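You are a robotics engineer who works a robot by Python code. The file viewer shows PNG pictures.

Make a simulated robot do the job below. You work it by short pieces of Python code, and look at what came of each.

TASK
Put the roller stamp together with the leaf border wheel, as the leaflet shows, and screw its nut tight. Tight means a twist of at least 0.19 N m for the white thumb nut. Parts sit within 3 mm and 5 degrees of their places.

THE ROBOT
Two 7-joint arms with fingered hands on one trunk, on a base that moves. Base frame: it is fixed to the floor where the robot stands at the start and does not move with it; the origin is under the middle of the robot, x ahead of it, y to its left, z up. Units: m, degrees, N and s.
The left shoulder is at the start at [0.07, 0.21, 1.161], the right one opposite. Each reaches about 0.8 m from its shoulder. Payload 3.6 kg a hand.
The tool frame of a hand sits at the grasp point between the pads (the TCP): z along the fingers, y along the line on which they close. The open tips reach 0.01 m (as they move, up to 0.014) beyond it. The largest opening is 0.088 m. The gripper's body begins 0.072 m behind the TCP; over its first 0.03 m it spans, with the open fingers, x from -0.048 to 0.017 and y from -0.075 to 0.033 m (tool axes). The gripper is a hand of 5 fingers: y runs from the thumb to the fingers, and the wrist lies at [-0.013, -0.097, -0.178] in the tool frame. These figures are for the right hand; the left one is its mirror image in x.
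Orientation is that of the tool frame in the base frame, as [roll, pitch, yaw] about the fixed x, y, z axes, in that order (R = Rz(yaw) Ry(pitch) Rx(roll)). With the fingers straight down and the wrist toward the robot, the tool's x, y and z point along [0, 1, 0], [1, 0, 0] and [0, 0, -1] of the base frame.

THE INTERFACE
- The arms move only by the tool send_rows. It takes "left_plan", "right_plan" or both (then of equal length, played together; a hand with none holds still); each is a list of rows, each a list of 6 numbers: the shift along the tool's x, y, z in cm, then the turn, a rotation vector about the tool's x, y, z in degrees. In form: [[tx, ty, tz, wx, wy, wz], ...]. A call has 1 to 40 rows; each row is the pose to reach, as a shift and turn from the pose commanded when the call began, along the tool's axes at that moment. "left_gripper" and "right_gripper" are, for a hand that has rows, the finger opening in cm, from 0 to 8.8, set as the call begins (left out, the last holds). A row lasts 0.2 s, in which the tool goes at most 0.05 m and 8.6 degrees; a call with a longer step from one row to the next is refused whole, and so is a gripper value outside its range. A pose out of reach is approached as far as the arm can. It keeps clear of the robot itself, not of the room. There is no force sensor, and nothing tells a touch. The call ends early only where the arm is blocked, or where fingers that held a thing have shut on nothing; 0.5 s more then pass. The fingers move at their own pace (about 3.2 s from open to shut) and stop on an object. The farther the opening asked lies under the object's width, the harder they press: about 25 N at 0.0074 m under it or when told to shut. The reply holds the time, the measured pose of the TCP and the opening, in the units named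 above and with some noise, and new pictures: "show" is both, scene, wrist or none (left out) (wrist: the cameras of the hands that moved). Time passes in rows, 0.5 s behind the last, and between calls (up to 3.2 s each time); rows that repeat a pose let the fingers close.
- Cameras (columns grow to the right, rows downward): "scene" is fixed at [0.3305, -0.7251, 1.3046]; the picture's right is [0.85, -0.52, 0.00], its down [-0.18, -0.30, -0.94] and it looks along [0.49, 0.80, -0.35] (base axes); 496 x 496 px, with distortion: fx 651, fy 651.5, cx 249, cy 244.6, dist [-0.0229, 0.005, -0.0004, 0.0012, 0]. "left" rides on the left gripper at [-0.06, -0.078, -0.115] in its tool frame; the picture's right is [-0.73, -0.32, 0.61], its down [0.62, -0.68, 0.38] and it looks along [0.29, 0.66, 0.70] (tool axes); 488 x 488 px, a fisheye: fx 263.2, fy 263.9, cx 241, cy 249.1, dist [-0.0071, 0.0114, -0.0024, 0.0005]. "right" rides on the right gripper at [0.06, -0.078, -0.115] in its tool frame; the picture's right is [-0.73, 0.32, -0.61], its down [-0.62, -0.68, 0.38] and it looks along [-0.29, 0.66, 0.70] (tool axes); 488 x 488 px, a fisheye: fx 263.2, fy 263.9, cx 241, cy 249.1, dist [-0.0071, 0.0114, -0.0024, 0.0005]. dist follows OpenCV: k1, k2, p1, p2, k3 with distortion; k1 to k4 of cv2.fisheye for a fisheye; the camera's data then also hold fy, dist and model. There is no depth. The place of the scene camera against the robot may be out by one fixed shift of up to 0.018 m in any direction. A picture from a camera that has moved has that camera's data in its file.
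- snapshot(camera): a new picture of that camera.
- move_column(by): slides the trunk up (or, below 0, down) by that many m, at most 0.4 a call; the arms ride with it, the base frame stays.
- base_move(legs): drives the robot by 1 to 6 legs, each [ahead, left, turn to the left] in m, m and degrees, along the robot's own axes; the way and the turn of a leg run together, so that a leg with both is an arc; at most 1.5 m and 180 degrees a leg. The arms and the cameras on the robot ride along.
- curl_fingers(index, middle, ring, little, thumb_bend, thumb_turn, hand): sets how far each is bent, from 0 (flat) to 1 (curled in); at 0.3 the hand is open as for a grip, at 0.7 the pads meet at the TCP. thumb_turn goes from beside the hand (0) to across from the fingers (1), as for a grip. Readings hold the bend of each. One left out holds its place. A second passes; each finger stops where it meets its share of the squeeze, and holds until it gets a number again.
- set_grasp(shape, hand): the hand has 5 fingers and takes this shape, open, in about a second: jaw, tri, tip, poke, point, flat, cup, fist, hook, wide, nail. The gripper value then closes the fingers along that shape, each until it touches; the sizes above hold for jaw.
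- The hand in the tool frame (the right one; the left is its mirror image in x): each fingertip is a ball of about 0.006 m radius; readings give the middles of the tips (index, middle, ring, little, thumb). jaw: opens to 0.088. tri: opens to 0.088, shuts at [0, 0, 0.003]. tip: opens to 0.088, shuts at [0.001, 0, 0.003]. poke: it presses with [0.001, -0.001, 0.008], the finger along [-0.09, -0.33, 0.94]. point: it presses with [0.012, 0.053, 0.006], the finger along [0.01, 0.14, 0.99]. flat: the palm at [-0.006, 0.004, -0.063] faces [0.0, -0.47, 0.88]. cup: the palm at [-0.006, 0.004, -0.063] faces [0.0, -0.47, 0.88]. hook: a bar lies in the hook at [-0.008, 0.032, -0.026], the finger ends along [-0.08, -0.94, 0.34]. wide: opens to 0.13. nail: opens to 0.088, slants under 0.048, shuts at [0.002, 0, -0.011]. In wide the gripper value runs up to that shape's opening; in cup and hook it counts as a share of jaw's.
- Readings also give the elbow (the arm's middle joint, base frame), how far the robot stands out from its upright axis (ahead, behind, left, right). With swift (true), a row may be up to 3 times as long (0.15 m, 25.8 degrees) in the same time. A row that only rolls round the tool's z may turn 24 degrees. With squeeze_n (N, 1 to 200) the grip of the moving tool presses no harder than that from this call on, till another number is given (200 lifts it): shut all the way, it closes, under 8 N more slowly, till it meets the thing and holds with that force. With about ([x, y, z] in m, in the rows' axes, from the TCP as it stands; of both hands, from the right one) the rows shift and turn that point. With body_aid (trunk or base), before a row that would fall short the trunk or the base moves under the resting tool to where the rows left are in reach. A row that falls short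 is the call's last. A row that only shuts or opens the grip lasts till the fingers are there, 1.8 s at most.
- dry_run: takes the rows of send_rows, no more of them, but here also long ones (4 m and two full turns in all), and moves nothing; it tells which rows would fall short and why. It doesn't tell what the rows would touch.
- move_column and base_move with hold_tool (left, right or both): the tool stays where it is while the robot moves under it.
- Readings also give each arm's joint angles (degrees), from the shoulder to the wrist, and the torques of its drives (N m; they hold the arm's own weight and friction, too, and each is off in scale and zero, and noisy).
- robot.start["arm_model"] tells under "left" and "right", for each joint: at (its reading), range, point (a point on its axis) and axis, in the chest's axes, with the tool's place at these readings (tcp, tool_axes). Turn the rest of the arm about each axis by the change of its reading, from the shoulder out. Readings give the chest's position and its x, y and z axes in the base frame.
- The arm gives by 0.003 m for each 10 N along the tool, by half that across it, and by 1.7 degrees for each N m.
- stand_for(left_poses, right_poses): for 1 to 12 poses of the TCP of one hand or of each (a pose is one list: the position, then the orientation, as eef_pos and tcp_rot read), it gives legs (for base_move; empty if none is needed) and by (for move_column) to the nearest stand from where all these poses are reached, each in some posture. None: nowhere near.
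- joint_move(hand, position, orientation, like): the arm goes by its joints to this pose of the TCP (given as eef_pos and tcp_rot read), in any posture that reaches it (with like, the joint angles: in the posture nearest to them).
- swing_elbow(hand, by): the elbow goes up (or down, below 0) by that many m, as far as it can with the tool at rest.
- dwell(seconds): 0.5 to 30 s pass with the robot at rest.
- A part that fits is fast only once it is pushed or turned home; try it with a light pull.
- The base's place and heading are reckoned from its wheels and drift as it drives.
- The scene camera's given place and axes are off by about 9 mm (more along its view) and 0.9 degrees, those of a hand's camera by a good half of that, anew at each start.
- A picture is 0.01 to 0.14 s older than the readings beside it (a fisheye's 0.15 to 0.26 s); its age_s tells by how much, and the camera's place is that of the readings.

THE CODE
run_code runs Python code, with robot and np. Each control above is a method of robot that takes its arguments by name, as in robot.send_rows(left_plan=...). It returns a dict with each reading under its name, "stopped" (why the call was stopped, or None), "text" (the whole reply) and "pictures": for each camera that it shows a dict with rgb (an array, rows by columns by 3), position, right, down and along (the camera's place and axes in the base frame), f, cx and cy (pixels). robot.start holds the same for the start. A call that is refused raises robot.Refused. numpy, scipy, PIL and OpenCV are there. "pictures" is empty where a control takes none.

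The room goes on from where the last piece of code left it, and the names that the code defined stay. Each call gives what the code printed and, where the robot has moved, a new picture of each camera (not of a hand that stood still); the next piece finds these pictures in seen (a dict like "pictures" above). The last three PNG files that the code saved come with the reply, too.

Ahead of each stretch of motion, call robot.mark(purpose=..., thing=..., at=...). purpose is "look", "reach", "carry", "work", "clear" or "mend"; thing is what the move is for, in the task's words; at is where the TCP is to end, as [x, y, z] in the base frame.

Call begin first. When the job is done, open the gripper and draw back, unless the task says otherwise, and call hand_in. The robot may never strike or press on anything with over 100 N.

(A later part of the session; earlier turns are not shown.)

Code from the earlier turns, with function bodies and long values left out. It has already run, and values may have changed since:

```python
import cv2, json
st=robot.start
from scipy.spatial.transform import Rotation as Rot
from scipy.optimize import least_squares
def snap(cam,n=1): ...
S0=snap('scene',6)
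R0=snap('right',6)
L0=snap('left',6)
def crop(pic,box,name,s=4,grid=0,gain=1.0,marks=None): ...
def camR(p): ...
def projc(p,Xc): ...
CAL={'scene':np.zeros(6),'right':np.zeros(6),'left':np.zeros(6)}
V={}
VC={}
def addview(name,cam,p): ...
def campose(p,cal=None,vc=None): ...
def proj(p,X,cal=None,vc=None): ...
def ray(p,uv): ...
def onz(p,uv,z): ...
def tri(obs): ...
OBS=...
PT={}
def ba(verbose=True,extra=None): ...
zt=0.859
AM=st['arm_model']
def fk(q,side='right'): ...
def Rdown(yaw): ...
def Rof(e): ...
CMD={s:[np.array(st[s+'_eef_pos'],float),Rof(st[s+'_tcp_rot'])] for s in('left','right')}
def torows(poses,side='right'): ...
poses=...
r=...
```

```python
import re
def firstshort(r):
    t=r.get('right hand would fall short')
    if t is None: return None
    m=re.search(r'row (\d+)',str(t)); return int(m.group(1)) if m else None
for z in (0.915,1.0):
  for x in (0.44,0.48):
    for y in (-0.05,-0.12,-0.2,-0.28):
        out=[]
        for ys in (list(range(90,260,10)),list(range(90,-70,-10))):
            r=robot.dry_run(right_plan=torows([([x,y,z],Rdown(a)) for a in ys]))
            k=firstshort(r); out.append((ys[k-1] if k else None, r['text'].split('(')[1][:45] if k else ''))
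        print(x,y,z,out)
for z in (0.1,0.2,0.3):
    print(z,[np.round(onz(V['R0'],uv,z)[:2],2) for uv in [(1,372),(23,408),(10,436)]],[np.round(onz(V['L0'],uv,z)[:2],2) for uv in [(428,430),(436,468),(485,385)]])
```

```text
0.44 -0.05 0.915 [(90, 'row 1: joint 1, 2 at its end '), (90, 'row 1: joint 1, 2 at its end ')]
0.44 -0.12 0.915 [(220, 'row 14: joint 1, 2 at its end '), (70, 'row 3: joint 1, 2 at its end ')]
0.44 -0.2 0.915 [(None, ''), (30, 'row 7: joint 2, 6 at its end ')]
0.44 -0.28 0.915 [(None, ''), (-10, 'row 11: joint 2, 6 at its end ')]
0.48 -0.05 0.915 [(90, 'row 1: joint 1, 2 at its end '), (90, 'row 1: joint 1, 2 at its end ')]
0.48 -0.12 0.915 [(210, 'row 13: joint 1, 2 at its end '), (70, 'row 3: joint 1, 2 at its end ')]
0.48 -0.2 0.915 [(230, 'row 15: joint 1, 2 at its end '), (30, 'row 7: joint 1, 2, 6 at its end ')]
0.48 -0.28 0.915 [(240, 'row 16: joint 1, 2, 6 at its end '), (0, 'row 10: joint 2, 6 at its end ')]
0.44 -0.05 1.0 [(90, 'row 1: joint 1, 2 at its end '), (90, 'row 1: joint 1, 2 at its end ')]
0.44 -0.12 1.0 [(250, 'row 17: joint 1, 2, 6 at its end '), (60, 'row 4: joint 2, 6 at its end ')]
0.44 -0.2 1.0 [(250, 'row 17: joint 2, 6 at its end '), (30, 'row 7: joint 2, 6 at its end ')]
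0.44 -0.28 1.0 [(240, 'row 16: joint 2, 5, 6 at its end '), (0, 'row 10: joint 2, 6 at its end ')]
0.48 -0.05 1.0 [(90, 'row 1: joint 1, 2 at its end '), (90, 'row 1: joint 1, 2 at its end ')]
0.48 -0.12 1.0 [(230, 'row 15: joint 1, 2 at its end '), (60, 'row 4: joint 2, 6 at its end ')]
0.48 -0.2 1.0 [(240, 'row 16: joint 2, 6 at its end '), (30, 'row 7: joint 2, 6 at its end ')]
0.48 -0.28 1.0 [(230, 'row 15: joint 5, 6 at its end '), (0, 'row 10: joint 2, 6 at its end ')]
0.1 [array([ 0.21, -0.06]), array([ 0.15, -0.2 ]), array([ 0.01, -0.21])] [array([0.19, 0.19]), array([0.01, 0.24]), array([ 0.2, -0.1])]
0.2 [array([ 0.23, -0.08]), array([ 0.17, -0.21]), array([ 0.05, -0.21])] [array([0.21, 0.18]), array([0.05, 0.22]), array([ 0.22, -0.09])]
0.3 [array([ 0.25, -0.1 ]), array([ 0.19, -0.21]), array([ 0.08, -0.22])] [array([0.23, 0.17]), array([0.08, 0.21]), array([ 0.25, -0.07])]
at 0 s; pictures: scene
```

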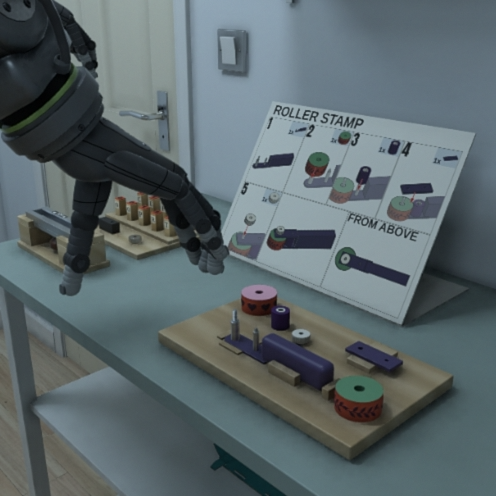

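```python
robot.mark(purpose="reach",thing="leaf border wheel",at=[0.757,-0.126,1.116])
r=robot.base_move(legs=[[0.23,0.048,12.3]]); print(r['text'])
LAST=r
addview('R1','right',snap('right',6)); addview('S1','scene',snap('scene',6))
print(V['R1']['position'],V['S1']['position'])
```

```text
time: 2.4
left_eef_pos: [0.7341, 0.3238, 1.2078]
left_tcp_rot: [-179.8, -0.1, 102.1]
left_width: 0.0878
left_shape: jaw
left_bend: [0.3, 0.3, 0.3, 0.3, 0.3, 0.97]
left_fingertips: [[-0.0053, 0.0488, 0.0019], [0.0087, 0.05, 0.0035], [0.0231, 0.0508, -0.0004], [0.0354, 0.0477, -0.016], [-0.0003, -0.0502, 0.0009]]
left_joint angles: [127.6, 38.4, -99.4, 95.0, 89.7, -81.0, 56.6]
left_joint torques: [12.19, -1.02, 5.09, -3.11, -0.15, -0.22, 0.18]
left_elbow: [0.4152, 0.4983, 1.3156]
right_eef_pos: [0.7631, -0.1253, 1.1165]
right_tcp_rot: [-179.8, 0.0, 102.1]
right_width: 0.0876
right_shape: jaw
right_bend: [0.3, 0.3, 0.3, 0.3, 0.3, 0.97]
right_fingertips: [[0.0048, 0.049, 0.0023], [-0.0086, 0.0499, 0.0033], [-0.0237, 0.0495, -0.0001], [-0.0358, 0.0482, -0.0157], [-0.0003, -0.0502, 0.0009]]
right_joint angles: [-11.3, 124.0, 19.9, 117.9, 96.5, -51.0, 45.6]
right_joint torques: [7.71, 7.97, 5.26, -2.9, -0.46, 0.39, 0.02]
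right_elbow: [0.4468, -0.3535, 1.3314]
trunk travel left (down, up): [-0.697, 0.243]
robot x, y, heading: [0.2297, 0.0701, 12.1]
stands out: [0.616, 0.267, 0.448, 0.538]
chest position: [0.2273, 0.0687, 1.1623]
chest axes: [[0.9777, 0.2101, -0.0037], [-0.2101, 0.9777, 0.0002], [0.0036, 0.0005, 1.0]]
[ 0.6737 -0.0836  1.2318] [ 0.3305 -0.7251  1.3046]
at 2 s; pictures: scene, right, left
```

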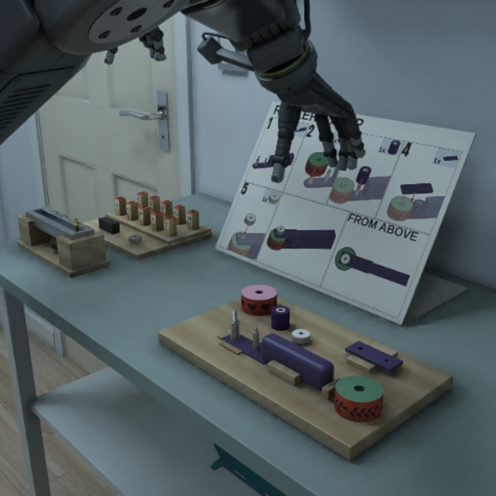

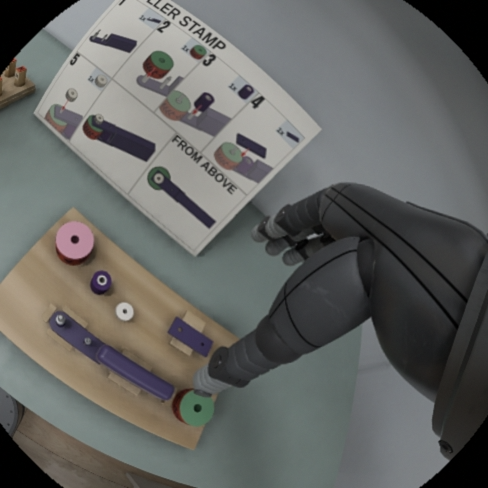

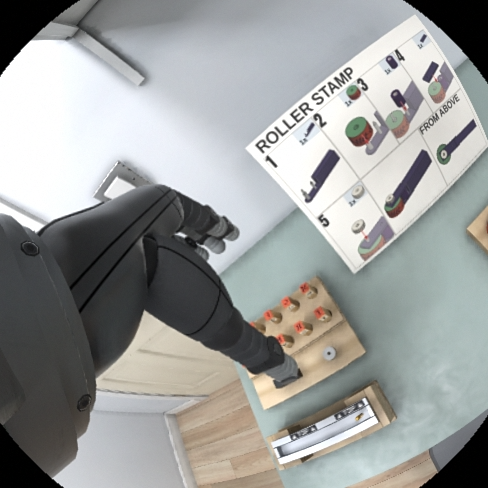

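```python
v=V['R1']
print({n:np.round(proj(v,PT[n])[0],1) for n in PT})
crop(v,(35,210,165,370),'a.png',8,10,1.4)
crop(v,(120,300,250,455),'b.png',8,10,1.4)
crop(v,(25,0,330,265),'c.png',4,10,1.4)
```

```text
{'axle': array([ 61.3, 318.5]), 'bFR': array([239.9, 338.6]), 'bNL': array([-18.7, 311.9]), 'bNR': array([194.7, 448.1]), 'green': array([198.3, 406.5]), 'ink': array([103. , 281.2]), 'lBR': array([196.1, 256.8]), 'lTR': array([322.1, 130.4]), 'nut': array([125.9, 311.8]), 'pA': array([181.2, 329.3]), 'pB': array([203. , 343.9]), 'pin': array([ 89.4, 341.3]), 'pink': array([ 75.6, 240.6])}
at 2 s; pictures: a.png, b.png, c.png
```

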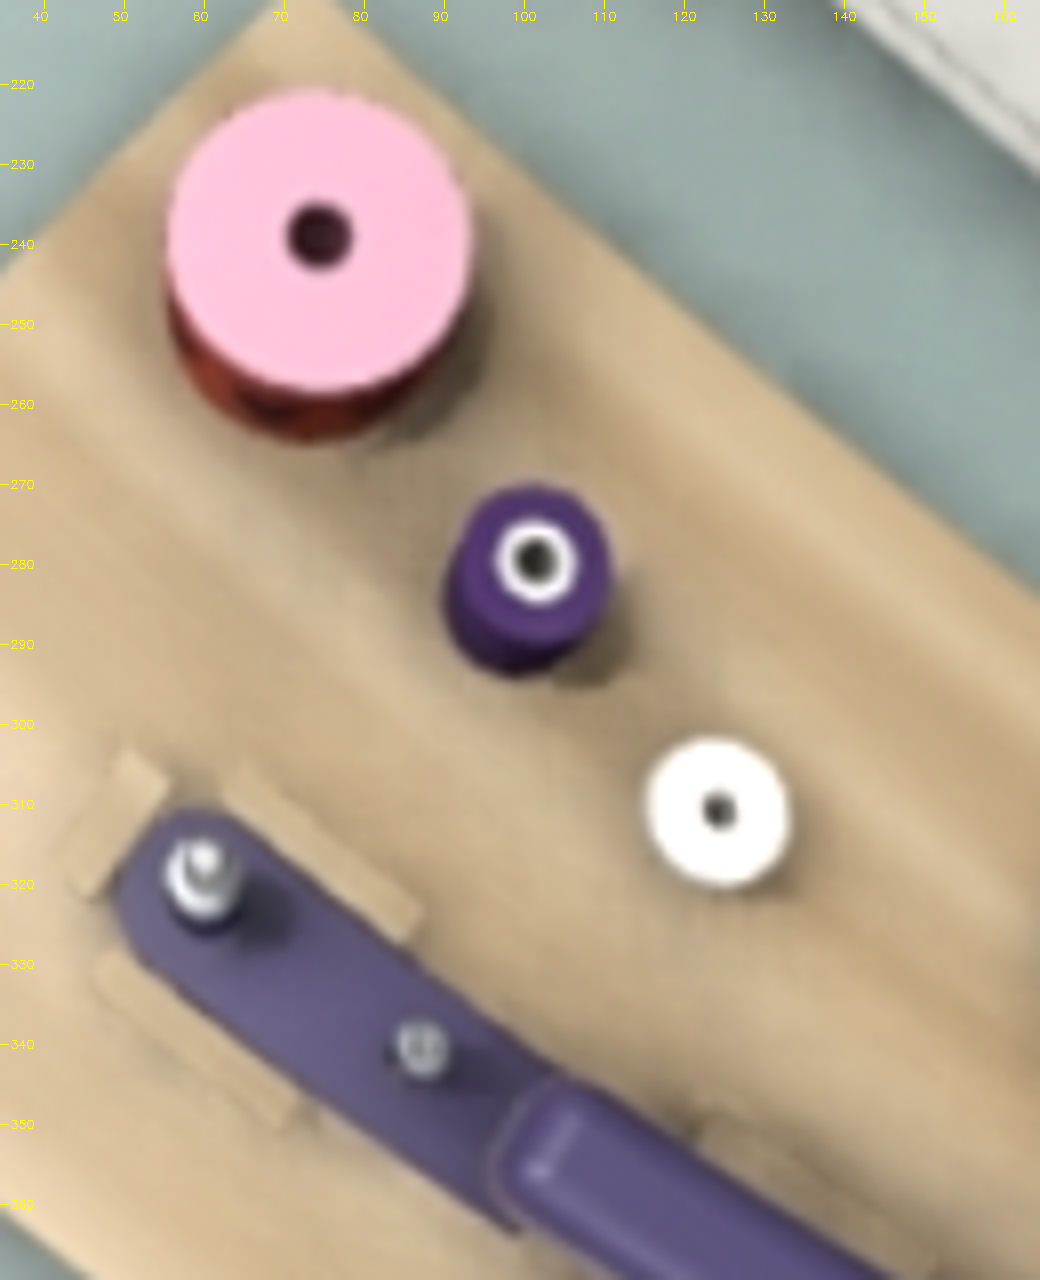

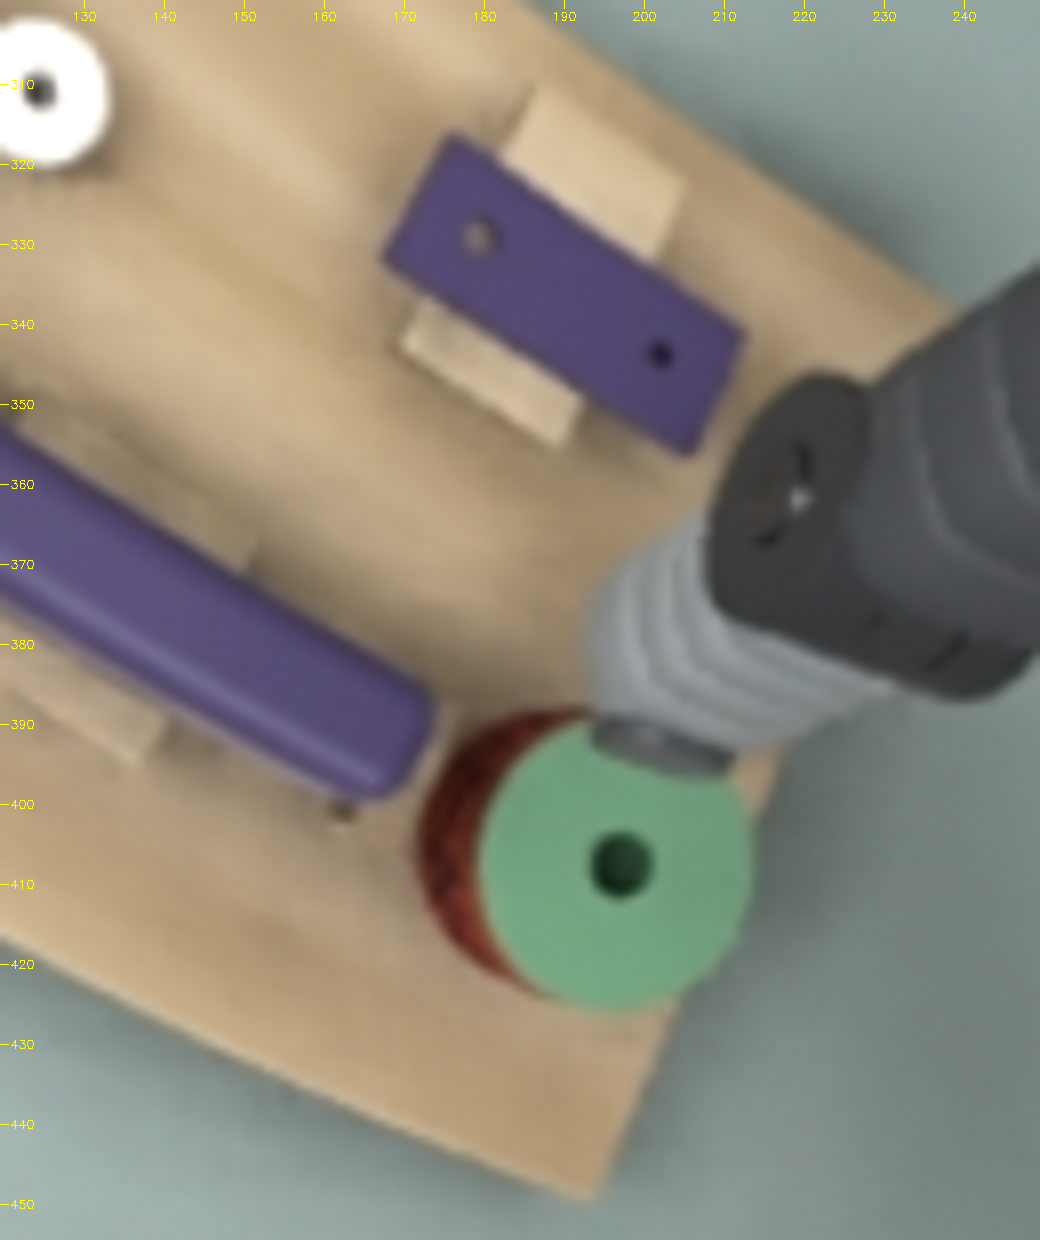

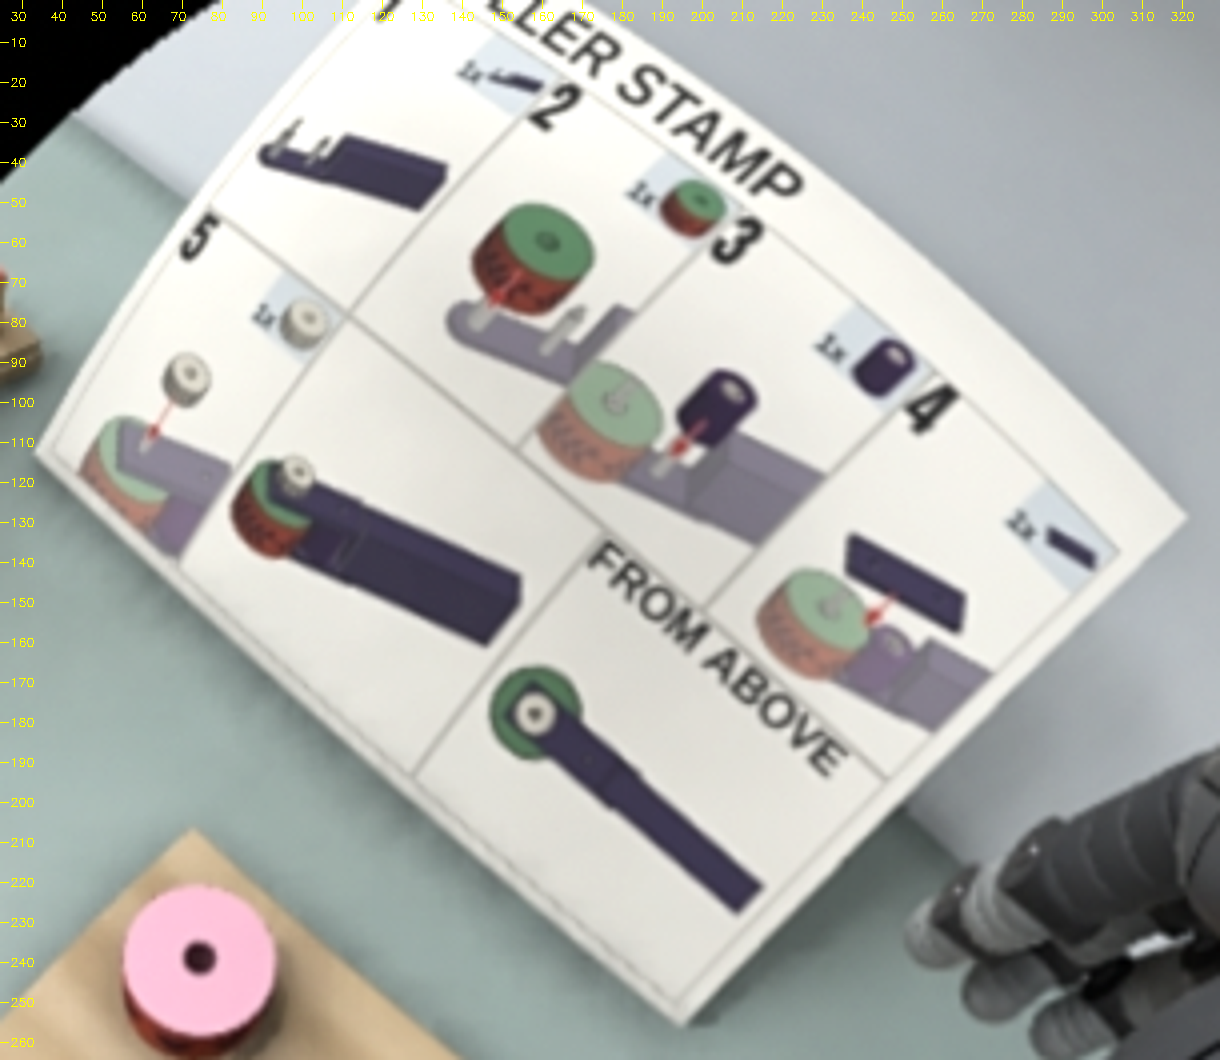

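```python
def px(box,s,X,Y): return (box[0]+(X+.5)/s-.5, box[1]+(Y+.5)/s-.5)
a=(35,210);b=(120,300);c=(25,0)
OBS['R1']=dict(pink=px(a,8,319.5,235.5),ink=px(a,8,536,561),nut=px(a,8,718.5,810.5),axle=px(a,8,204,860),pin=px(a,8,424,1047),green=px(b,8,620.5,864),pA=px(b,8,482,236),pB=px(b,8,659.5,354),bNR=px(b,8,596,1202),lBR=px(c,4,682,1027),lTR=px(c,4,1190,517))
LOOSE={'R0','L0'}
def ba(verbose=True,extra=None,show=None):
    names=sorted({n for v in OBS for n in OBS[v] if sum(n in OBS[w] for w in OBS)>=2})
    views=list(OBS); cams=list(CAL)
    X0=[tri([(v,OBS[v][n][:2]) for v in OBS if n in OBS[v]]) for n in names]
    x0=np.concatenate([np.concatenate([CAL[c] for c in cams]),np.zeros(6*len(views)),np.ravel(X0)])
    def unpack(x):
        cal={c:x[6*i:6*i+6] for i,c in enumerate(cams)}; o=18
        vc={v:x[o+6*i:o+6*i+6] for i,v in enumerate(views)}; o+=6*len(views)
        return cal,vc,dict(zip(names,x[o:].reshape(-1,3)))
    def f(x,rep=False):
        cal,vc,pt=unpack(x); r=[]
        for v in views:
            ns=[n for n in OBS[v] if n in pt]
            if not ns: r.append(vc[v]*1e4); continue
            e=proj(V[v],[pt[n] for n in ns],cal[V[v]['cam']],vc[v])-np.array([OBS[v][n][:2] for n in ns])
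            sg=np.array([OBS[v][n][2] if len(OBS[v][n])>2 else (0.6 if n[0] in 'bl' or n in('axle','pin') else 0.25) for n in ns])
            if rep: print(v,np.round(vc[v][:3]*1e3,1),np.round(np.degrees(vc[v][3:]),2),{n:tuple(np.round(q,1).tolist()) for n,q in zip(ns,e) if np.abs(q).max()>0.45})
            r.append((e/sg[:,None]).ravel())
            r.append(vc[v]/(1e-6 if V[v]['cam']=='scene' else np.r_[[0.003]*3,[np.radians(.25)]*3] if v in LOOSE else np.r_[[0.0003]*3,[np.radians(.08)]*3]))
        for c in cams:
            r.append(cal[c]/(np.r_[[.011]*3,[np.radians(.6)]*3] if c=='scene' else np.r_[[.003]*3,[np.radians(.35)]*3]))
        if extra: r.append(extra(cal,vc,pt))
        return np.concatenate(r)
    s=least_squares(f,x0,x_scale=1e-3,loss='soft_l1',f_scale=2)
    cal,vc,pt=unpack(s.x); CAL.update(cal);VC.update(vc);PT.update(pt)
    C=np.sqrt(np.diag(np.linalg.inv(s.jac.T@s.jac))); cs,_,ps=unpack(C)
    if verbose:
        f(s.x,True); print('cost',s.cost)
        for c in cams: print(c,np.round(CAL[c][:3]*1e3,1),np.round(np.degrees(CAL[c][3:]),2),'+-',np.round(cs[c][:3]*1e3,1),np.round(np.degrees(cs[c][3:]),2))
        for n in names: print(n,np.round(PT[n],4),np.round(ps[n]*1e3,1))
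ba()
CMD['right']=[np.array(LAST['right_eef_pos'],float),Rdown(102.1)]
LOG=[]
from scipy.spatial.transform import Slerp
from scipy.ndimage import gaussian_filter1d
def path(wps,v=0.03,w=7.0,blend=0.015,ease=True,hold=0):
    """wps: list of (pos,R); smooth rows through them"""
    ps=[CMD['right'][0]]+[np.array(p,float) for p,_ in wps]; Rs=[CMD['right'][1]]+[R for _,R in wps]
    seg=[max(np.linalg.norm(ps[i+1]-ps[i])/v,np.degrees(Rot.from_matrix(Rs[i].T@Rs[i+1]).magnitude())/w,1e-6) for i in range(len(wps))]
    T=np.r_[0,np.cumsum(seg)]; tt=np.linspace(0,T[-1],801)
    Pp=np.stack([np.interp(tt,T,[p[k] for p in ps]) for k in range(3)],1)
    if len(wps)>1 and blend>0:
        sg=min(blend/v/T[-1]*800,150); n=int(4*sg)+1
        ext=np.r_[2*Pp[0]-Pp[n:0:-1],Pp,2*Pp[-1]-Pp[-2:-n-2:-1]]
        Pp=gaussian_filter1d(ext,sg,axis=0)[n:-n]
    sl=Slerp(T,Rot.from_matrix(Rs))
    n=max(1,int(np.ceil(T[-1]*(1.35 if ease else 1))))
    u=np.arange(1,n+1)/n
    if ease: u=0.3*u+0.7*(3*u**2-2*u**3)
    out=[(np.array([np.interp(x*T[-1],tt,Pp[:,k]) for k in range(3)]),sl(min(x*T[-1],T[-1])).as_matrix()) for x in u]
    out[-1]=(ps[-1],Rs[-1])
    return out+[out[-1]]*hold
def send(poses,grip=None,quiet=False,**kw):
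    global LAST
    if grip is not None: kw['right_gripper']=grip
    r=robot.send_rows(right_plan=torows(poses),**kw); LAST=r
    CMD['right']=[np.array(poses[-1][0],float),poses[-1][1]]
    LOG.append((CMD['right'][0].copy(),CMD['right'][1].copy(),r))
    if r['stopped']: print('STOPPED',r['stopped'],r['text'])
    if not quiet: rep(r)
    return r
def rep(r):
    print('t',r['time'],'pos',r['right_eef_pos'],'rot',r['right_tcp_rot'],'err mm',np.round((np.array(r['right_eef_pos'])-CMD['right'][0])*1e3,1),'w',r['right_width'])
    print('  tips',np.round(np.array(r['right_fingertips'])*1e3,1).tolist(),'\n  q',r['right_joint angles'],'tau',r['right_joint torques'],'chest',r['chest position'])
def look(k,n=6):
    for c,l in (('right','R'),('scene','S')):
        p=addview(l+str(k),c,snap(c,n)); p['rd']=LAST; p['cmd']=[CMD['right'][0].copy(),CMD['right'][1].copy()]
g=PT['green']; tgt=np.array([g[0],g[1],0.955])
robot.mark(purpose="reach",thing="leaf border wheel",at=[g[0],g[1],0.893])
r=robot.set_grasp(shape='tri',hand='right'); rep(r); print(r['right_bend'])
send(path([(tgt+[0,0.01,0.04],Rdown(102.1)),(tgt,Rdown(102.1))],v=0.04),grip=7.4)
look(2)
```

```text
S0 [-0. -0.  0.] [-0. -0.  0.] {}
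R0 [-0.3 -0.7 -0.1] [ 0.05 -0.07  0.04] {}
L0 [-1.9  0.8 -2.3] [ 0.11 -0.    0.13] {'lTR': (-0.3, -0.5)}
R1 [0. 0. 0.] [ 0.01  0.01 -0.01] {}
cost 10.041652505009091
scene [-4.7 -3.9  9.5] [-0.58 -0.54  0.04] +- [4.7 5.5 6.8] [0.33 0.29 0.31]
right [0.3 1.8 3. ] [ 0.22  0.01 -0.16] +- [2.6 2.7 3. ] [0.26 0.28 0.24]
left [-1.9  0.8 -2.3] [ 0.23 -0.    0.26] +- [2.7 2.6 2.8] [0.29 0.28 0.28]
axle [ 0.7053 -0.0489  0.9246] [3.3 3.  4.3]
bFR [ 0.8908 -0.2569  0.8757] [4.7 3.9 4.8]
bNL [0.6289 0.0298 0.8772] [3.3 3.2 4.8]
bNR [ 0.6987 -0.2981  0.8765] [3.6 3.9 4.5]
green [ 0.7482 -0.2497  0.903 ] [3.6 3.6 4.3]
ink [ 0.7795 -0.0453  0.904 ] [3.7 3.1 4.4]
lBR [ 0.9477 -0.1087  0.8622] [5.1 3.5 5.1]
lTR [ 1.0923 -0.0777  1.1205] [6.1 3.5 3.7]
nut [ 0.7798 -0.0937  0.89  ] [3.7 3.1 4.5]
pA [ 0.8213 -0.1653  0.8901] [4.  3.4 4.5]
pB [ 0.8295 -0.2045  0.8902] [4.  3.5 4.5]
pin [ 0.7135 -0.0881  0.9132] [3.4 3.1 4.3]
pink [0.7844 0.0186 0.9041] [3.7 3.1 4.5]
t 3.3 pos [0.7612, -0.1258, 1.1171] rot [-179.9, -0.1, 102.1] err mm [-1.9 -0.5  0.6] w 0.0863
  tips [[7.1, 49.0, 2.8], [-6.8, 49.5, 2.9], [-20.9, -6.6, -41.7], [-30.6, -7.1, -47.4], [-0.3, -50.2, 0.9]] 
  q [-11.2, 123.9, 19.8, 117.9, 96.5, -51.0, 45.6] tau [6.86, 8.76, 5.79, -3.26, -0.33, 0.59, 0.0] chest [0.2262, 0.0689, 1.1604]
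[0.31, 0.3, 0.92, 0.92, 0.3, 0.97]
t 6.2 pos [0.7466, -0.2515, 0.9576] rot [-179.9, -0.1, 102.1] err mm [-1.6 -1.8  2.6] w 0.0748
  tips [[7.1, 43.1, 4.3], [-6.6, 43.4, 2.9], [-21.4, -5.9, -47.7], [-29.7, -7.3, -51.9], [-0.5, -44.3, 2.6]] 
  q [13.8, 105.7, -29.6, 118.8, 74.8, -36.6, 35.5] tau [5.67, 12.1, 6.28, -0.43, -0.12, 0.5, 0.0] chest [0.2262, 0.0685, 1.1607]
at 6 s; pictures: scene, right
```

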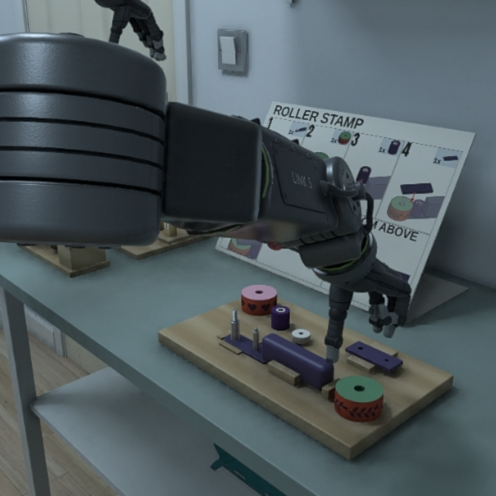

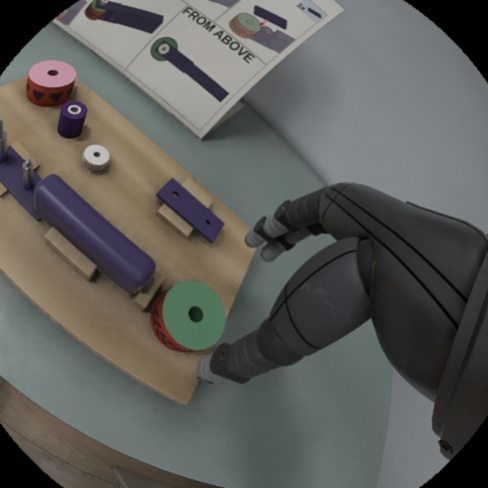

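```python
def fkw(r):
    p,R,_=fk(r['right_joint angles']); C=np.array(r['chest axes']).T
    return np.array(r['chest position'])+C@p, C@R
for nm,r in (('R0',st),('R2',LAST)):
    v=V[nm]; Rt=Rof(r['right_tcp_rot']); print(nm,Rt.T@(v['position']-r['right_eef_pos']),np.round(Rt.T@v['R0'],4).tolist(), fkw(r)[0]-r['right_eef_pos'])
v=V['R1']; Rt=Rof([-179.8,0,102.1]); print(Rt.T@(v['position']-[0.7631,-0.1253,1.1165]),np.round(Rt.T@v['R0'],4).tolist())
def hole(v,uv,rad,bright=False):
    """centroid of a dark hole near uv"""
    g=v['rgb'].astype(float).mean(2); uv=np.array(uv,float)
    for it in range(4):
        s=6; xs=np.arange(-rad*s,rad*s+1)/s
        X,Y=np.meshgrid(uv[0]+xs,uv[1]+xs)
        G=cv2.remap(g.astype(np.float32),X.astype(np.float32),Y.astype(np.float32),cv2.INTER_CUBIC)
        rr=np.hypot(X-uv[0],Y-uv[1]); bg=np.median(G[(rr>rad*.85)&(rr<=rad)]); lo=np.percentile(G[rr<rad*.7],5)
        m=((G<lo+.6*(bg-lo))&(rr<rad)).astype(np.uint8)
        n,lab,stt,cen=cv2.connectedComponentsWithStats(m)
        k=1+np.argmin(np.hypot(*(cen[1:]-rad*s).T))
        uv=np.array([X[lab==k].mean(),Y[lab==k].mean()])
    return tuple(uv.round(2).tolist())
v=V['R2']
pr={n:proj(v,PT[n])[0] for n in PT}; print({n:np.round(pr[n],1) for n in pr})
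crop(v,(0,50,150,220),'a.png',7,10,1.4,list(pr.values()))
crop(v,(135,165,285,365),'b.png',6,10,1.4,list(pr.values()))
```

```text
R0 [ 0.0598 -0.0771 -0.1158] [[-0.7255, -0.6245, -0.2892], [0.3247, -0.6811, 0.6563], [-0.6069, 0.3822, 0.6969]] [-0.0015  0.0014  0.0025]
R2 [ 0.0586 -0.0793 -0.1144] [[-0.7253, -0.6242, -0.2903], [0.3234, -0.6812, 0.6568], [-0.6077, 0.3825, 0.6959]] [-0.0044 -0.0002 -0.    ]
[ 0.0595 -0.0791 -0.115 ] [[-0.7265, -0.6236, -0.2888], [0.3238, -0.6813, 0.6565], [-0.6061, 0.3834, 0.6969]]
{'axle': array([ -3.5, 115.3]), 'bFR': array([258.2, 235.1]), 'bNL': array([-92.5, 139.4]), 'bNR': array([183.9, 402. ]), 'green': array([192.1, 309.8]), 'ink': array([ 72. , 105.8]), 'lBR': array([199.6, 136.4]), 'lTR': array([342.5,   7.7]), 'nut': array([ 94. , 150.4]), 'pA': array([172.8, 190.4]), 'pB': array([205. , 218.4]), 'pin': array([ 24.4, 156.2]), 'pink': array([51. , 69.5])}
at 6 s; pictures: a.png, b.png
```

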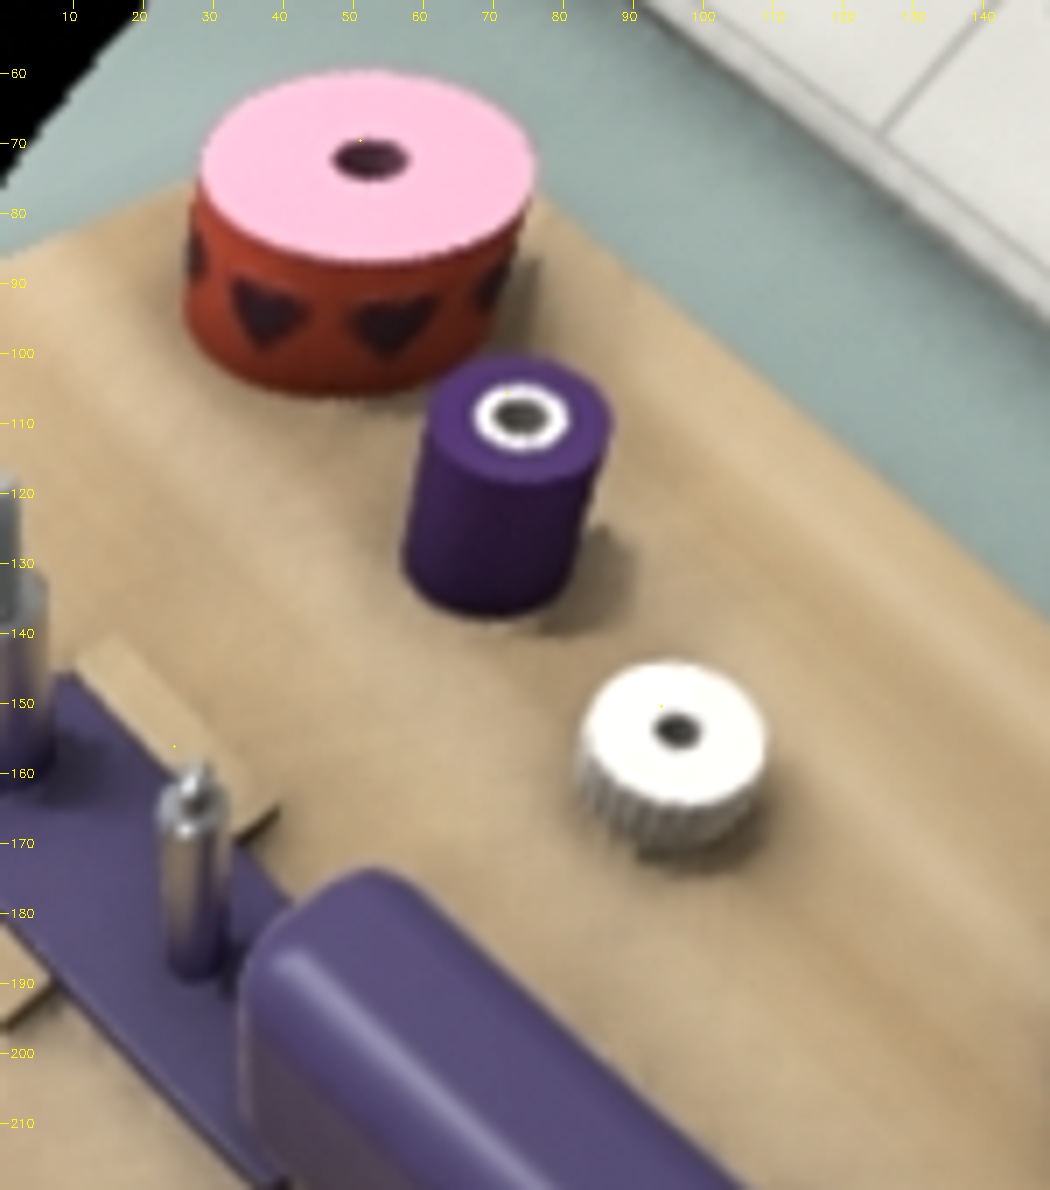

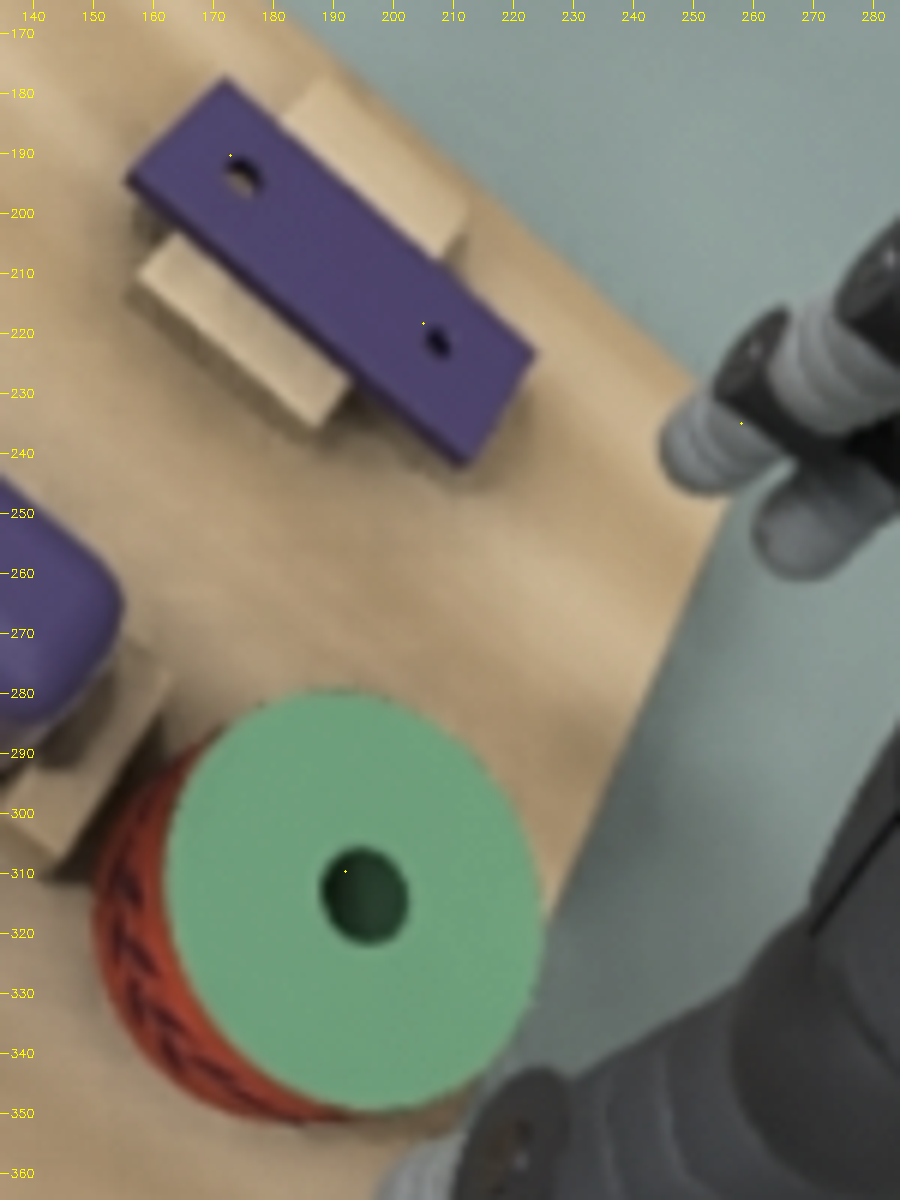

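```python
v=V['R2']; a=(0,50); b=(135,165)
OBS['R2']=dict(pink=hole(v,px(a,7,370,160),9),ink=hole(v,px(a,7,521,415),4.5),nut=hole(v,px(a,7,677,731),6),pin=px(a,7,198,772),green=hole(v,px(b,6,365,895),13),pA=px(b,6,244,175),pB=hole(v,px(b,6,438,342),5))
print(OBS['R2'])
import inspect
VP=[0.001,0.1]
def ba(verbose=True,extra=None,show=None):
    names=sorted({n for v in OBS for n in OBS[v] if sum(n in OBS[w] for w in OBS)>=2})
    views=list(OBS); cams=list(CAL)
    X0=[tri([(v,OBS[v][n][:2]) for v in OBS if n in OBS[v]]) for n in names]
    x0=np.concatenate([np.concatenate([CAL[c] for c in cams]),np.concatenate([VC[v] for v in views]),np.ravel(X0)])
    def unpack(x):
        cal={c:x[6*i:6*i+6] for i,c in enumerate(cams)}; o=18
        vc={v:x[o+6*i:o+6*i+6] for i,v in enumerate(views)}; o+=6*len(views)
        return cal,vc,dict(zip(names,x[o:].reshape(-1,3)))
    def f(x,rep=False):
        cal,vc,pt=unpack(x); r=[]
        for v in views:
            ns=[n for n in OBS[v] if n in pt]
            if not ns: r.append(vc[v]*1e4); continue
            e=proj(V[v],[pt[n] for n in ns],cal[V[v]['cam']],vc[v])-np.array([OBS[v][n][:2] for n in ns])
            sg=np.array([OBS[v][n][2] if len(OBS[v][n])>2 else (0.6 if n[0] in 'bl' or n in('axle','pin') else 0.2) for n in ns])
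            if rep: print(v,np.round(V[v]['R0']@vc[v][:3]*1e3,1),np.round(np.degrees(vc[v][3:]),2),{n:tuple(np.round(q,1).tolist()) for n,q in zip(ns,e) if np.abs(q).max()>0.45})
            r.append((e/sg[:,None]).ravel())
            r.append(vc[v]/(1e-6 if V[v]['cam']=='scene' else np.r_[[0.003]*3,[np.radians(.25)]*3] if v in LOOSE else np.r_[[VP[0]]*3,[np.radians(VP[1])]*3]))
        for c in cams:
            r.append(cal[c]/(np.r_[[.011]*3,[np.radians(.6)]*3] if c=='scene' else np.r_[[.003]*3,[np.radians(.35)]*3]))
        if extra: r.append(extra(cal,vc,pt,rep))
        return np.concatenate(r)
    s=least_squares(f,x0,x_scale=1e-3,loss='soft_l1',f_scale=2)
    cal,vc,pt=unpack(s.x); CAL.update(cal);VC.update(vc);PT.update(pt)
    C=np.sqrt(np.diag(np.linalg.inv(s.jac.T@s.jac))); cs,_,ps=unpack(C)
    if verbose:
        f(s.x,True); print('cost',s.cost)
        for c in cams: print(c,np.round(CAL[c][:3]*1e3,1),np.round(np.degrees(CAL[c][3:]),2),'+-',np.round(cs[c][:3]*1e3,1),np.round(np.degrees(cs[c][3:]),2))
        for n in names: print(n,np.round(PT[n],4),np.round(ps[n]*1e3,1))
ba()
TC=np.array([0.06,-0.078,-0.115]); 
M=np.array([[-0.7258, -0.6241, -0.2894], [0.324, -0.6812, 0.6565], [-0.6069, 0.3827, 0.6966]]);U,_,Vt=np.linalg.svd(M);RC=U@Vt
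def toolpose(v,vc=None):
    t,R=campose(v,np.zeros(6),vc); Rt=R@RC.T; return t-Rt@TC,Rt
def sphere_marks(v,X,r,n=24):
    t,_=campose(v); d=X-t; d/=np.linalg.norm(d); a=np.cross(d,[0,0,1]); a/=np.linalg.norm(a); b=np.cross(d,a)
    th=np.linspace(0,2*np.pi,n,endpoint=False)
    return list(proj(v,X+r*(np.cos(th)[:,None]*a+np.sin(th)[:,None]*b)))+[proj(v,X)[0]]
def tipsw(k):
    v=V['R'+str(k)]; t,R=toolpose(v); return t+np.array(v['rd']['right_fingertips'])[[0,1,4]]@R.T
T=tipsw(2)
crop(V['R2'],(175,210,300,410),'a.png',6,10,1.4,sum([sphere_marks(V['R2'],X,.006) for X in T],[]))
crop(V['S2'],(310,290,420,380),'b.png',10,10,2,sum([sphere_marks(V['S2'],X,.006) for X in T],[]))
```

```text
{'pink': (52.43, 72.39), 'ink': (73.86, 109.1), 'nut': (96.32, 153.98), 'pin': (27.857142857142858, 159.85714285714286), 'green': (195.25, 313.89), 'pA': (175.25, 193.75), 'pB': (207.51, 221.64)}
S0 [-0.  0.  0.] [-0. -0. -0.] {'bNL': (-0.5, 0.1), 'lBR': (-0.5, 0.5)}
R0 [-1.  -1.2  0.2] [0.07 0.01 0.  ] {'pin': (0.5, -0.4)}
L0 [-1.5  1.4  2.6] [0.13 0.05 0.1 ] {'bNL': (-0.4, -0.5), 'bNR': (0.2, -0.5), 'lTR': (-0.2, -0.5)}
R1 [ 0.2 -1.1 -0.2] [-0.02  0.06 -0.03] {}
R2 [ 0.1  1.  -0.1] [ 0.03 -0.05  0.01] {'pin': (-0.5, 0.3)}
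cost 15.002514468899967
scene [-4.3 -3.4  5.1] [-0.73 -0.41 -0.16] +- [4.4 4.9 5. ] [0.3  0.27 0.27]
right [0.7 1.6 3.9] [ 0.14  0.09 -0.25] +- [2.6 2.6 3.1] [0.22 0.25 0.23]
left [-2.1  0.9 -2.4] [0.26 0.1  0.2 ] +- [2.8 2.6 2.9] [0.3  0.27 0.27]
axle [ 0.7067 -0.051   0.9216] [3.2 2.9 3.5]
bFR [ 0.8932 -0.2606  0.8737] [4.  3.4 4. ]
bNL [0.6301 0.0282 0.8733] [3.2 3.1 3.8]
bNR [ 0.6999 -0.302   0.8744] [3.3 3.2 3.7]
green [ 0.7496 -0.2533  0.901 ] [3.3 3.1 3.5]
ink [ 0.7815 -0.0475  0.9009] [3.3 2.9 3.6]
lBR [ 0.9507 -0.1115  0.8594] [4.2 3.3 4.2]
lTR [ 1.0956 -0.0795  1.1195] [4.9 3.4 3.6]
nut [ 0.7818 -0.0963  0.8871] [3.3 2.9 3.6]
pA [ 0.8234 -0.1683  0.8877] [3.5 3.  3.7]
pB [ 0.8316 -0.2078  0.888 ] [3.5 3.1 3.7]
pin [ 0.7155 -0.0904  0.9104] [3.2 2.9 3.5]
pink [0.7865 0.017  0.9007] [3.4 3.  3.7]
at 6 s; pictures: a.png, b.png
```

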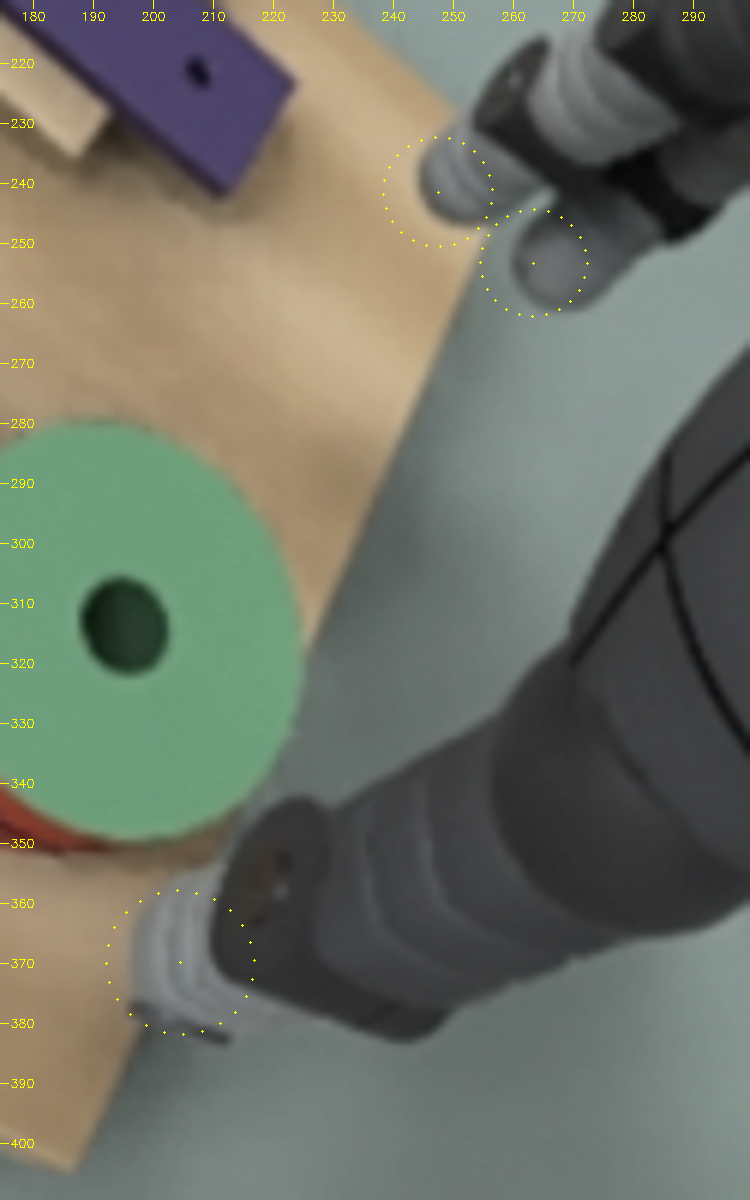

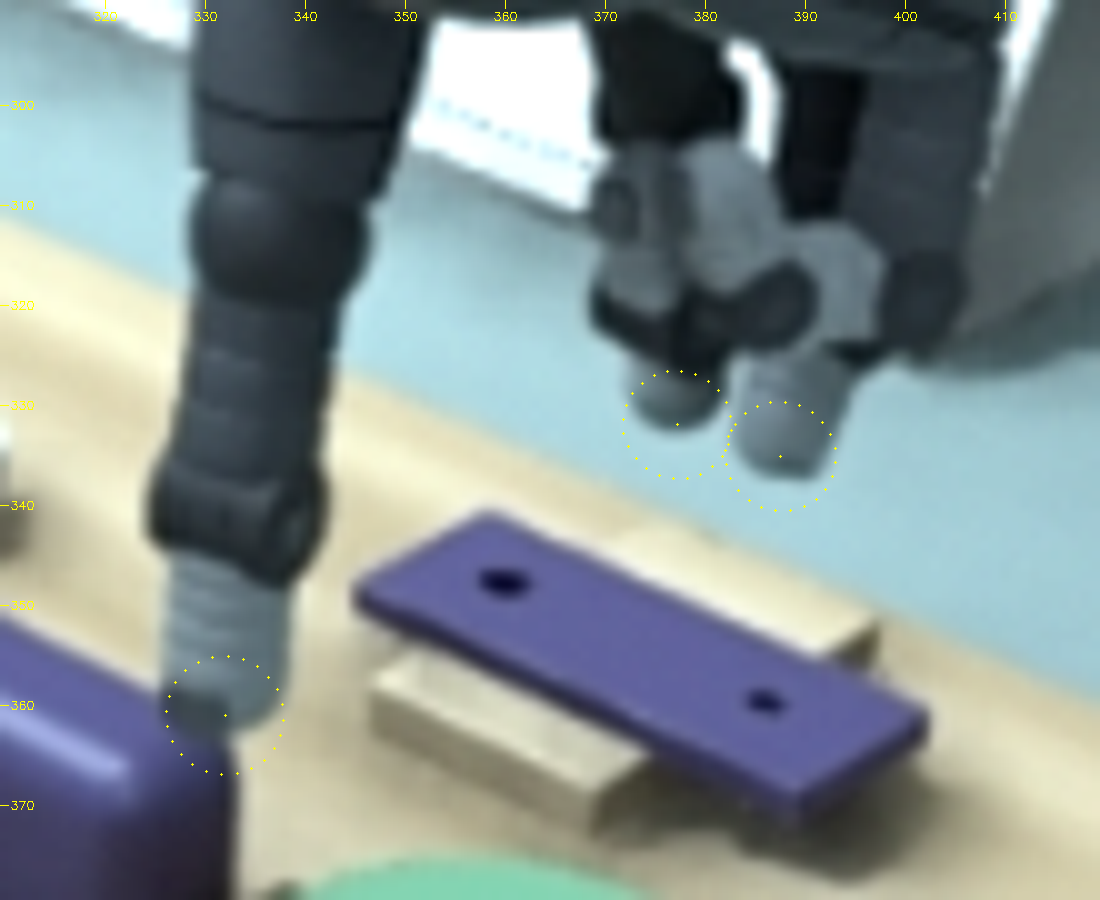

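```python
TIP=[(2,'R',0,(252.1,239.3),1.0),(2,'R',1,(268.3,252.6),1.0),(2,'S',0,(377.25,328.05),.7),(2,'S',1,(388.25,332.55),.7),(2,'S',4,(332.05,357.85),1.0)]
def extra(cal,vc,pt,rep=False):
    r=[]
    for k,c,i,uv,sg in TIP:
        v=V['R%s'%k]; t,R=toolpose(v,vc.get(v['name'],np.zeros(6))); X=t+R@np.array(v['rd']['right_fingertips'][i])
        w=V[c+str(k)]; e=proj(w,X,cal[w['cam']],vc.get(w['name'],np.zeros(6)))[0]-uv
        if rep: print('tip',k,c,i,e.round(1))
        r+=list(e/sg)
    r.append((pt['pink'][2]-pt['green'][2])/0.0002); r.append((pt['pA'][2]-pt['pB'][2])/0.0002)
    r.append((pt['bNL'][2]-pt['bNR'][2])/0.0003); r.append((pt['bFR'][2]-pt['bNR'][2])/0.0003)
    return np.array(r)
ba(extra=extra)
def circ(c,r,n=48,tilt=(0,0),th=None):
    th=np.linspace(0,2*np.pi,n,endpoint=False) if th is None else th
    P_=np.c_[np.cos(th),np.sin(th),np.zeros(len(th))]*r
    return np.array(c)+P_@Rot.from_rotvec([tilt[0],tilt[1],0]).as_matrix().T
def edges(v,uv,nrm,chan,w=3.0,sign=-1):
    """subpixel strongest edge along normals; chan: 2D image; sign -1: falls outward"""
    s=np.arange(-w,w+.01,.1)
    X=(uv[:,0,None]+nrm[:,0,None]*s).astype(np.float32);Y=(uv[:,1,None]+nrm[:,1,None]*s).astype(np.float32)
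    from scipy.ndimage import map_coordinates
    G=map_coordinates(chan,[Y,X],order=3,mode='nearest')
    D=gaussian_filter1d(G,4,axis=1,order=1)*10; D=D*sign if sign else np.abs(D)
    k=D.argmax(1); return uv+nrm*s[k][:,None], D.max(1)*((k>0)&(k<len(s)-1))
def circedges(v,c,r,chan,w=3,sign=-1,n=48,tilt=(0,0),rel=0.35):
    uv=proj(v,circ(c,r,n,tilt)); tg=np.roll(uv,-1,0)-np.roll(uv,1,0); nr=np.c_[tg[:,1],-tg[:,0]]; nr/=np.linalg.norm(nr,axis=1)[:,None]
    nr*=np.sign(((uv-uv.mean(0))*nr).sum(1))[:,None]
    e,s=edges(v,uv,nr,chan,w,sign); return e[s>rel*np.median(s)]
def fitcz(v,c,r,chan,w=3,sign=-1):
    c=np.array(c,float)
    for it in range(3):
        e=circedges(v,c,r,chan,w if it==0 else min(w,2),sign); Q=onz(v,e,c[2])[:,:2]
        s=least_squares(lambda x:(np.hypot(*(Q-x[:2]).T)-x[2])*1e3,[c[0],c[1],r],loss='cauchy',f_scale=.2,x_scale=1e-3)
        c[:2]=s.x[:2]; r=s.x[2]
    return c,r,np.median(np.abs(s.fun))
def ch(v,w): return v['rgb'].astype(float)@np.array(w,float)
GR=[1/3]*3
for vn in('R1','R2','S0'):
    v=V[vn]
    for n,r0,w,sg in(('green',.025,[0,1,0],-1),('green',.0055,GR,1),('pink',.025,GR,-1),('ink',.0065,GR,-1),('ink',.0035,GR,1),('nut',.012,GR,-1),('nut',.0028,GR,1)):
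        c,r_,e=fitcz(v,PT[n],r0,ch(v,[-1,1,0] if (n=='green' and r0>.02) else w),1.5 if r0<.01 else 3,sg); print(vn,n,c,round(r_*2e3,2),round(e,2))
```

```text
S0 [-0.  0.  0.] [ 0. -0. -0.] {'bNL': (-0.6, 0.0), 'lBR': (-0.5, 0.5)}
R0 [-1.4 -1.4  0.5] [0.06 0.02 0.01] {'pin': (0.5, -0.4)}
L0 [-1.5  1.5  1.2] [0.09 0.04 0.12] {'bNL': (-0.3, -0.6), 'lBR': (-0.2, -0.5), 'lTR': (-0.2, -0.5)}
R1 [ 0.3 -1.1 -0. ] [-0.01  0.06 -0.03] {}
R2 [ 0.   1.  -0.1] [ 0.02 -0.05  0.01] {'pin': (-0.5, 0.3)}
tip 2 R 0 [-0.1  0.6]
tip 2 R 1 [-0.2 -0.6]
tip 2 S 0 [0.3 0.8]
tip 2 S 1 [-0.3 -0.6]
tip 2 S 4 [ 0.2 -0.1]
cost 18.112514395283398
scene [-3.6  0.6  6. ] [-0.69 -0.47 -0.09] +- [3.3 2.6 4. ] [0.16 0.25 0.18]
right [-1.9  2.6  6.9] [ 0.15  0.01 -0.24] +- [0.8 0.7 1.2] [0.19 0.21 0.19]
left [-1.3  1.5 -1.3] [0.18 0.07 0.23] +- [2.5 2.5 2.6] [0.27 0.26 0.25]
axle [ 0.7069 -0.0501  0.9175] [1.4 1.2 1.4]
bFR [ 0.8933 -0.2601  0.8695] [1.9 1.4 1.4]
bNL [0.6299 0.029  0.8695] [1.7 1.7 1.4]
bNR [ 0.7003 -0.3014  0.8695] [1.3 1.3 1.4]
green [ 0.7499 -0.2526  0.8965] [1.1 1.  1.2]
ink [ 0.7818 -0.0465  0.8966] [1.4 1.2 1.3]
lBR [ 0.9512 -0.1105  0.8548] [2.2 1.5 2. ]
lTR [ 1.0966 -0.0786  1.1153] [2.8 1.8 1.6]
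nut [ 0.7821 -0.0954  0.8827] [1.3 1.  1.3]
pA [ 0.8237 -0.1675  0.8833] [1.3 1.  1.3]
pB [ 0.832  -0.207   0.8834] [1.3 1.  1.3]
pin [ 0.7157 -0.0896  0.9062] [1.3 1.1 1.4]
pink [0.7867 0.018  0.8965] [1.5 1.4 1.2]
R1 green [ 0.7498 -0.2526  0.8965] 52.26 0.18
R1 green [ 0.75   -0.2529  0.8965] 11.64 0.11
R1 pink [0.7866 0.0177 0.8965] 52.52 0.13
R1 ink [ 0.7818 -0.0465  0.8966] 13.01 0.01
R1 ink [ 0.7819 -0.0464  0.8966] 6.93 0.12
R1 nut [ 0.782  -0.0954  0.8827] 24.09 0.13
R1 nut [ 0.7822 -0.0954  0.8827] 5.65 0.01
R2 green [ 0.7499 -0.2527  0.8965] 52.5 0.08
R2 green [ 0.75   -0.2528  0.8965] 12.11 0.07
R2 pink [0.7866 0.0179 0.8965] 52.39 0.15
R2 ink [ 0.7819 -0.0466  0.8966] 13.06 0.12
R2 ink [ 0.7818 -0.0466  0.8966] 7.47 0.11
R2 nut [ 0.782  -0.0955  0.8827] 23.96 0.1
R2 nut [ 0.7822 -0.0955  0.8827] 5.87 0.02
S0 green [ 0.7498 -0.2528  0.8965] 52.34 0.15
S0 green [ 0.7499 -0.2526  0.8965] 11.48 0.02
S0 pink [0.7866 0.0178 0.8965] 52.87 0.26
S0 ink [ 0.782  -0.0464  0.8966] 13.11 0.27
S0 ink [ 0.7818 -0.0467  0.8966] 6.16 0.19
S0 nut [ 0.7819 -0.0957  0.8827] 24.09 0.15
S0 nut [ 0.7821 -0.0955  0.8827] 5.73 0.01
at 6 s; pictures: none, as the robot has not moved
```

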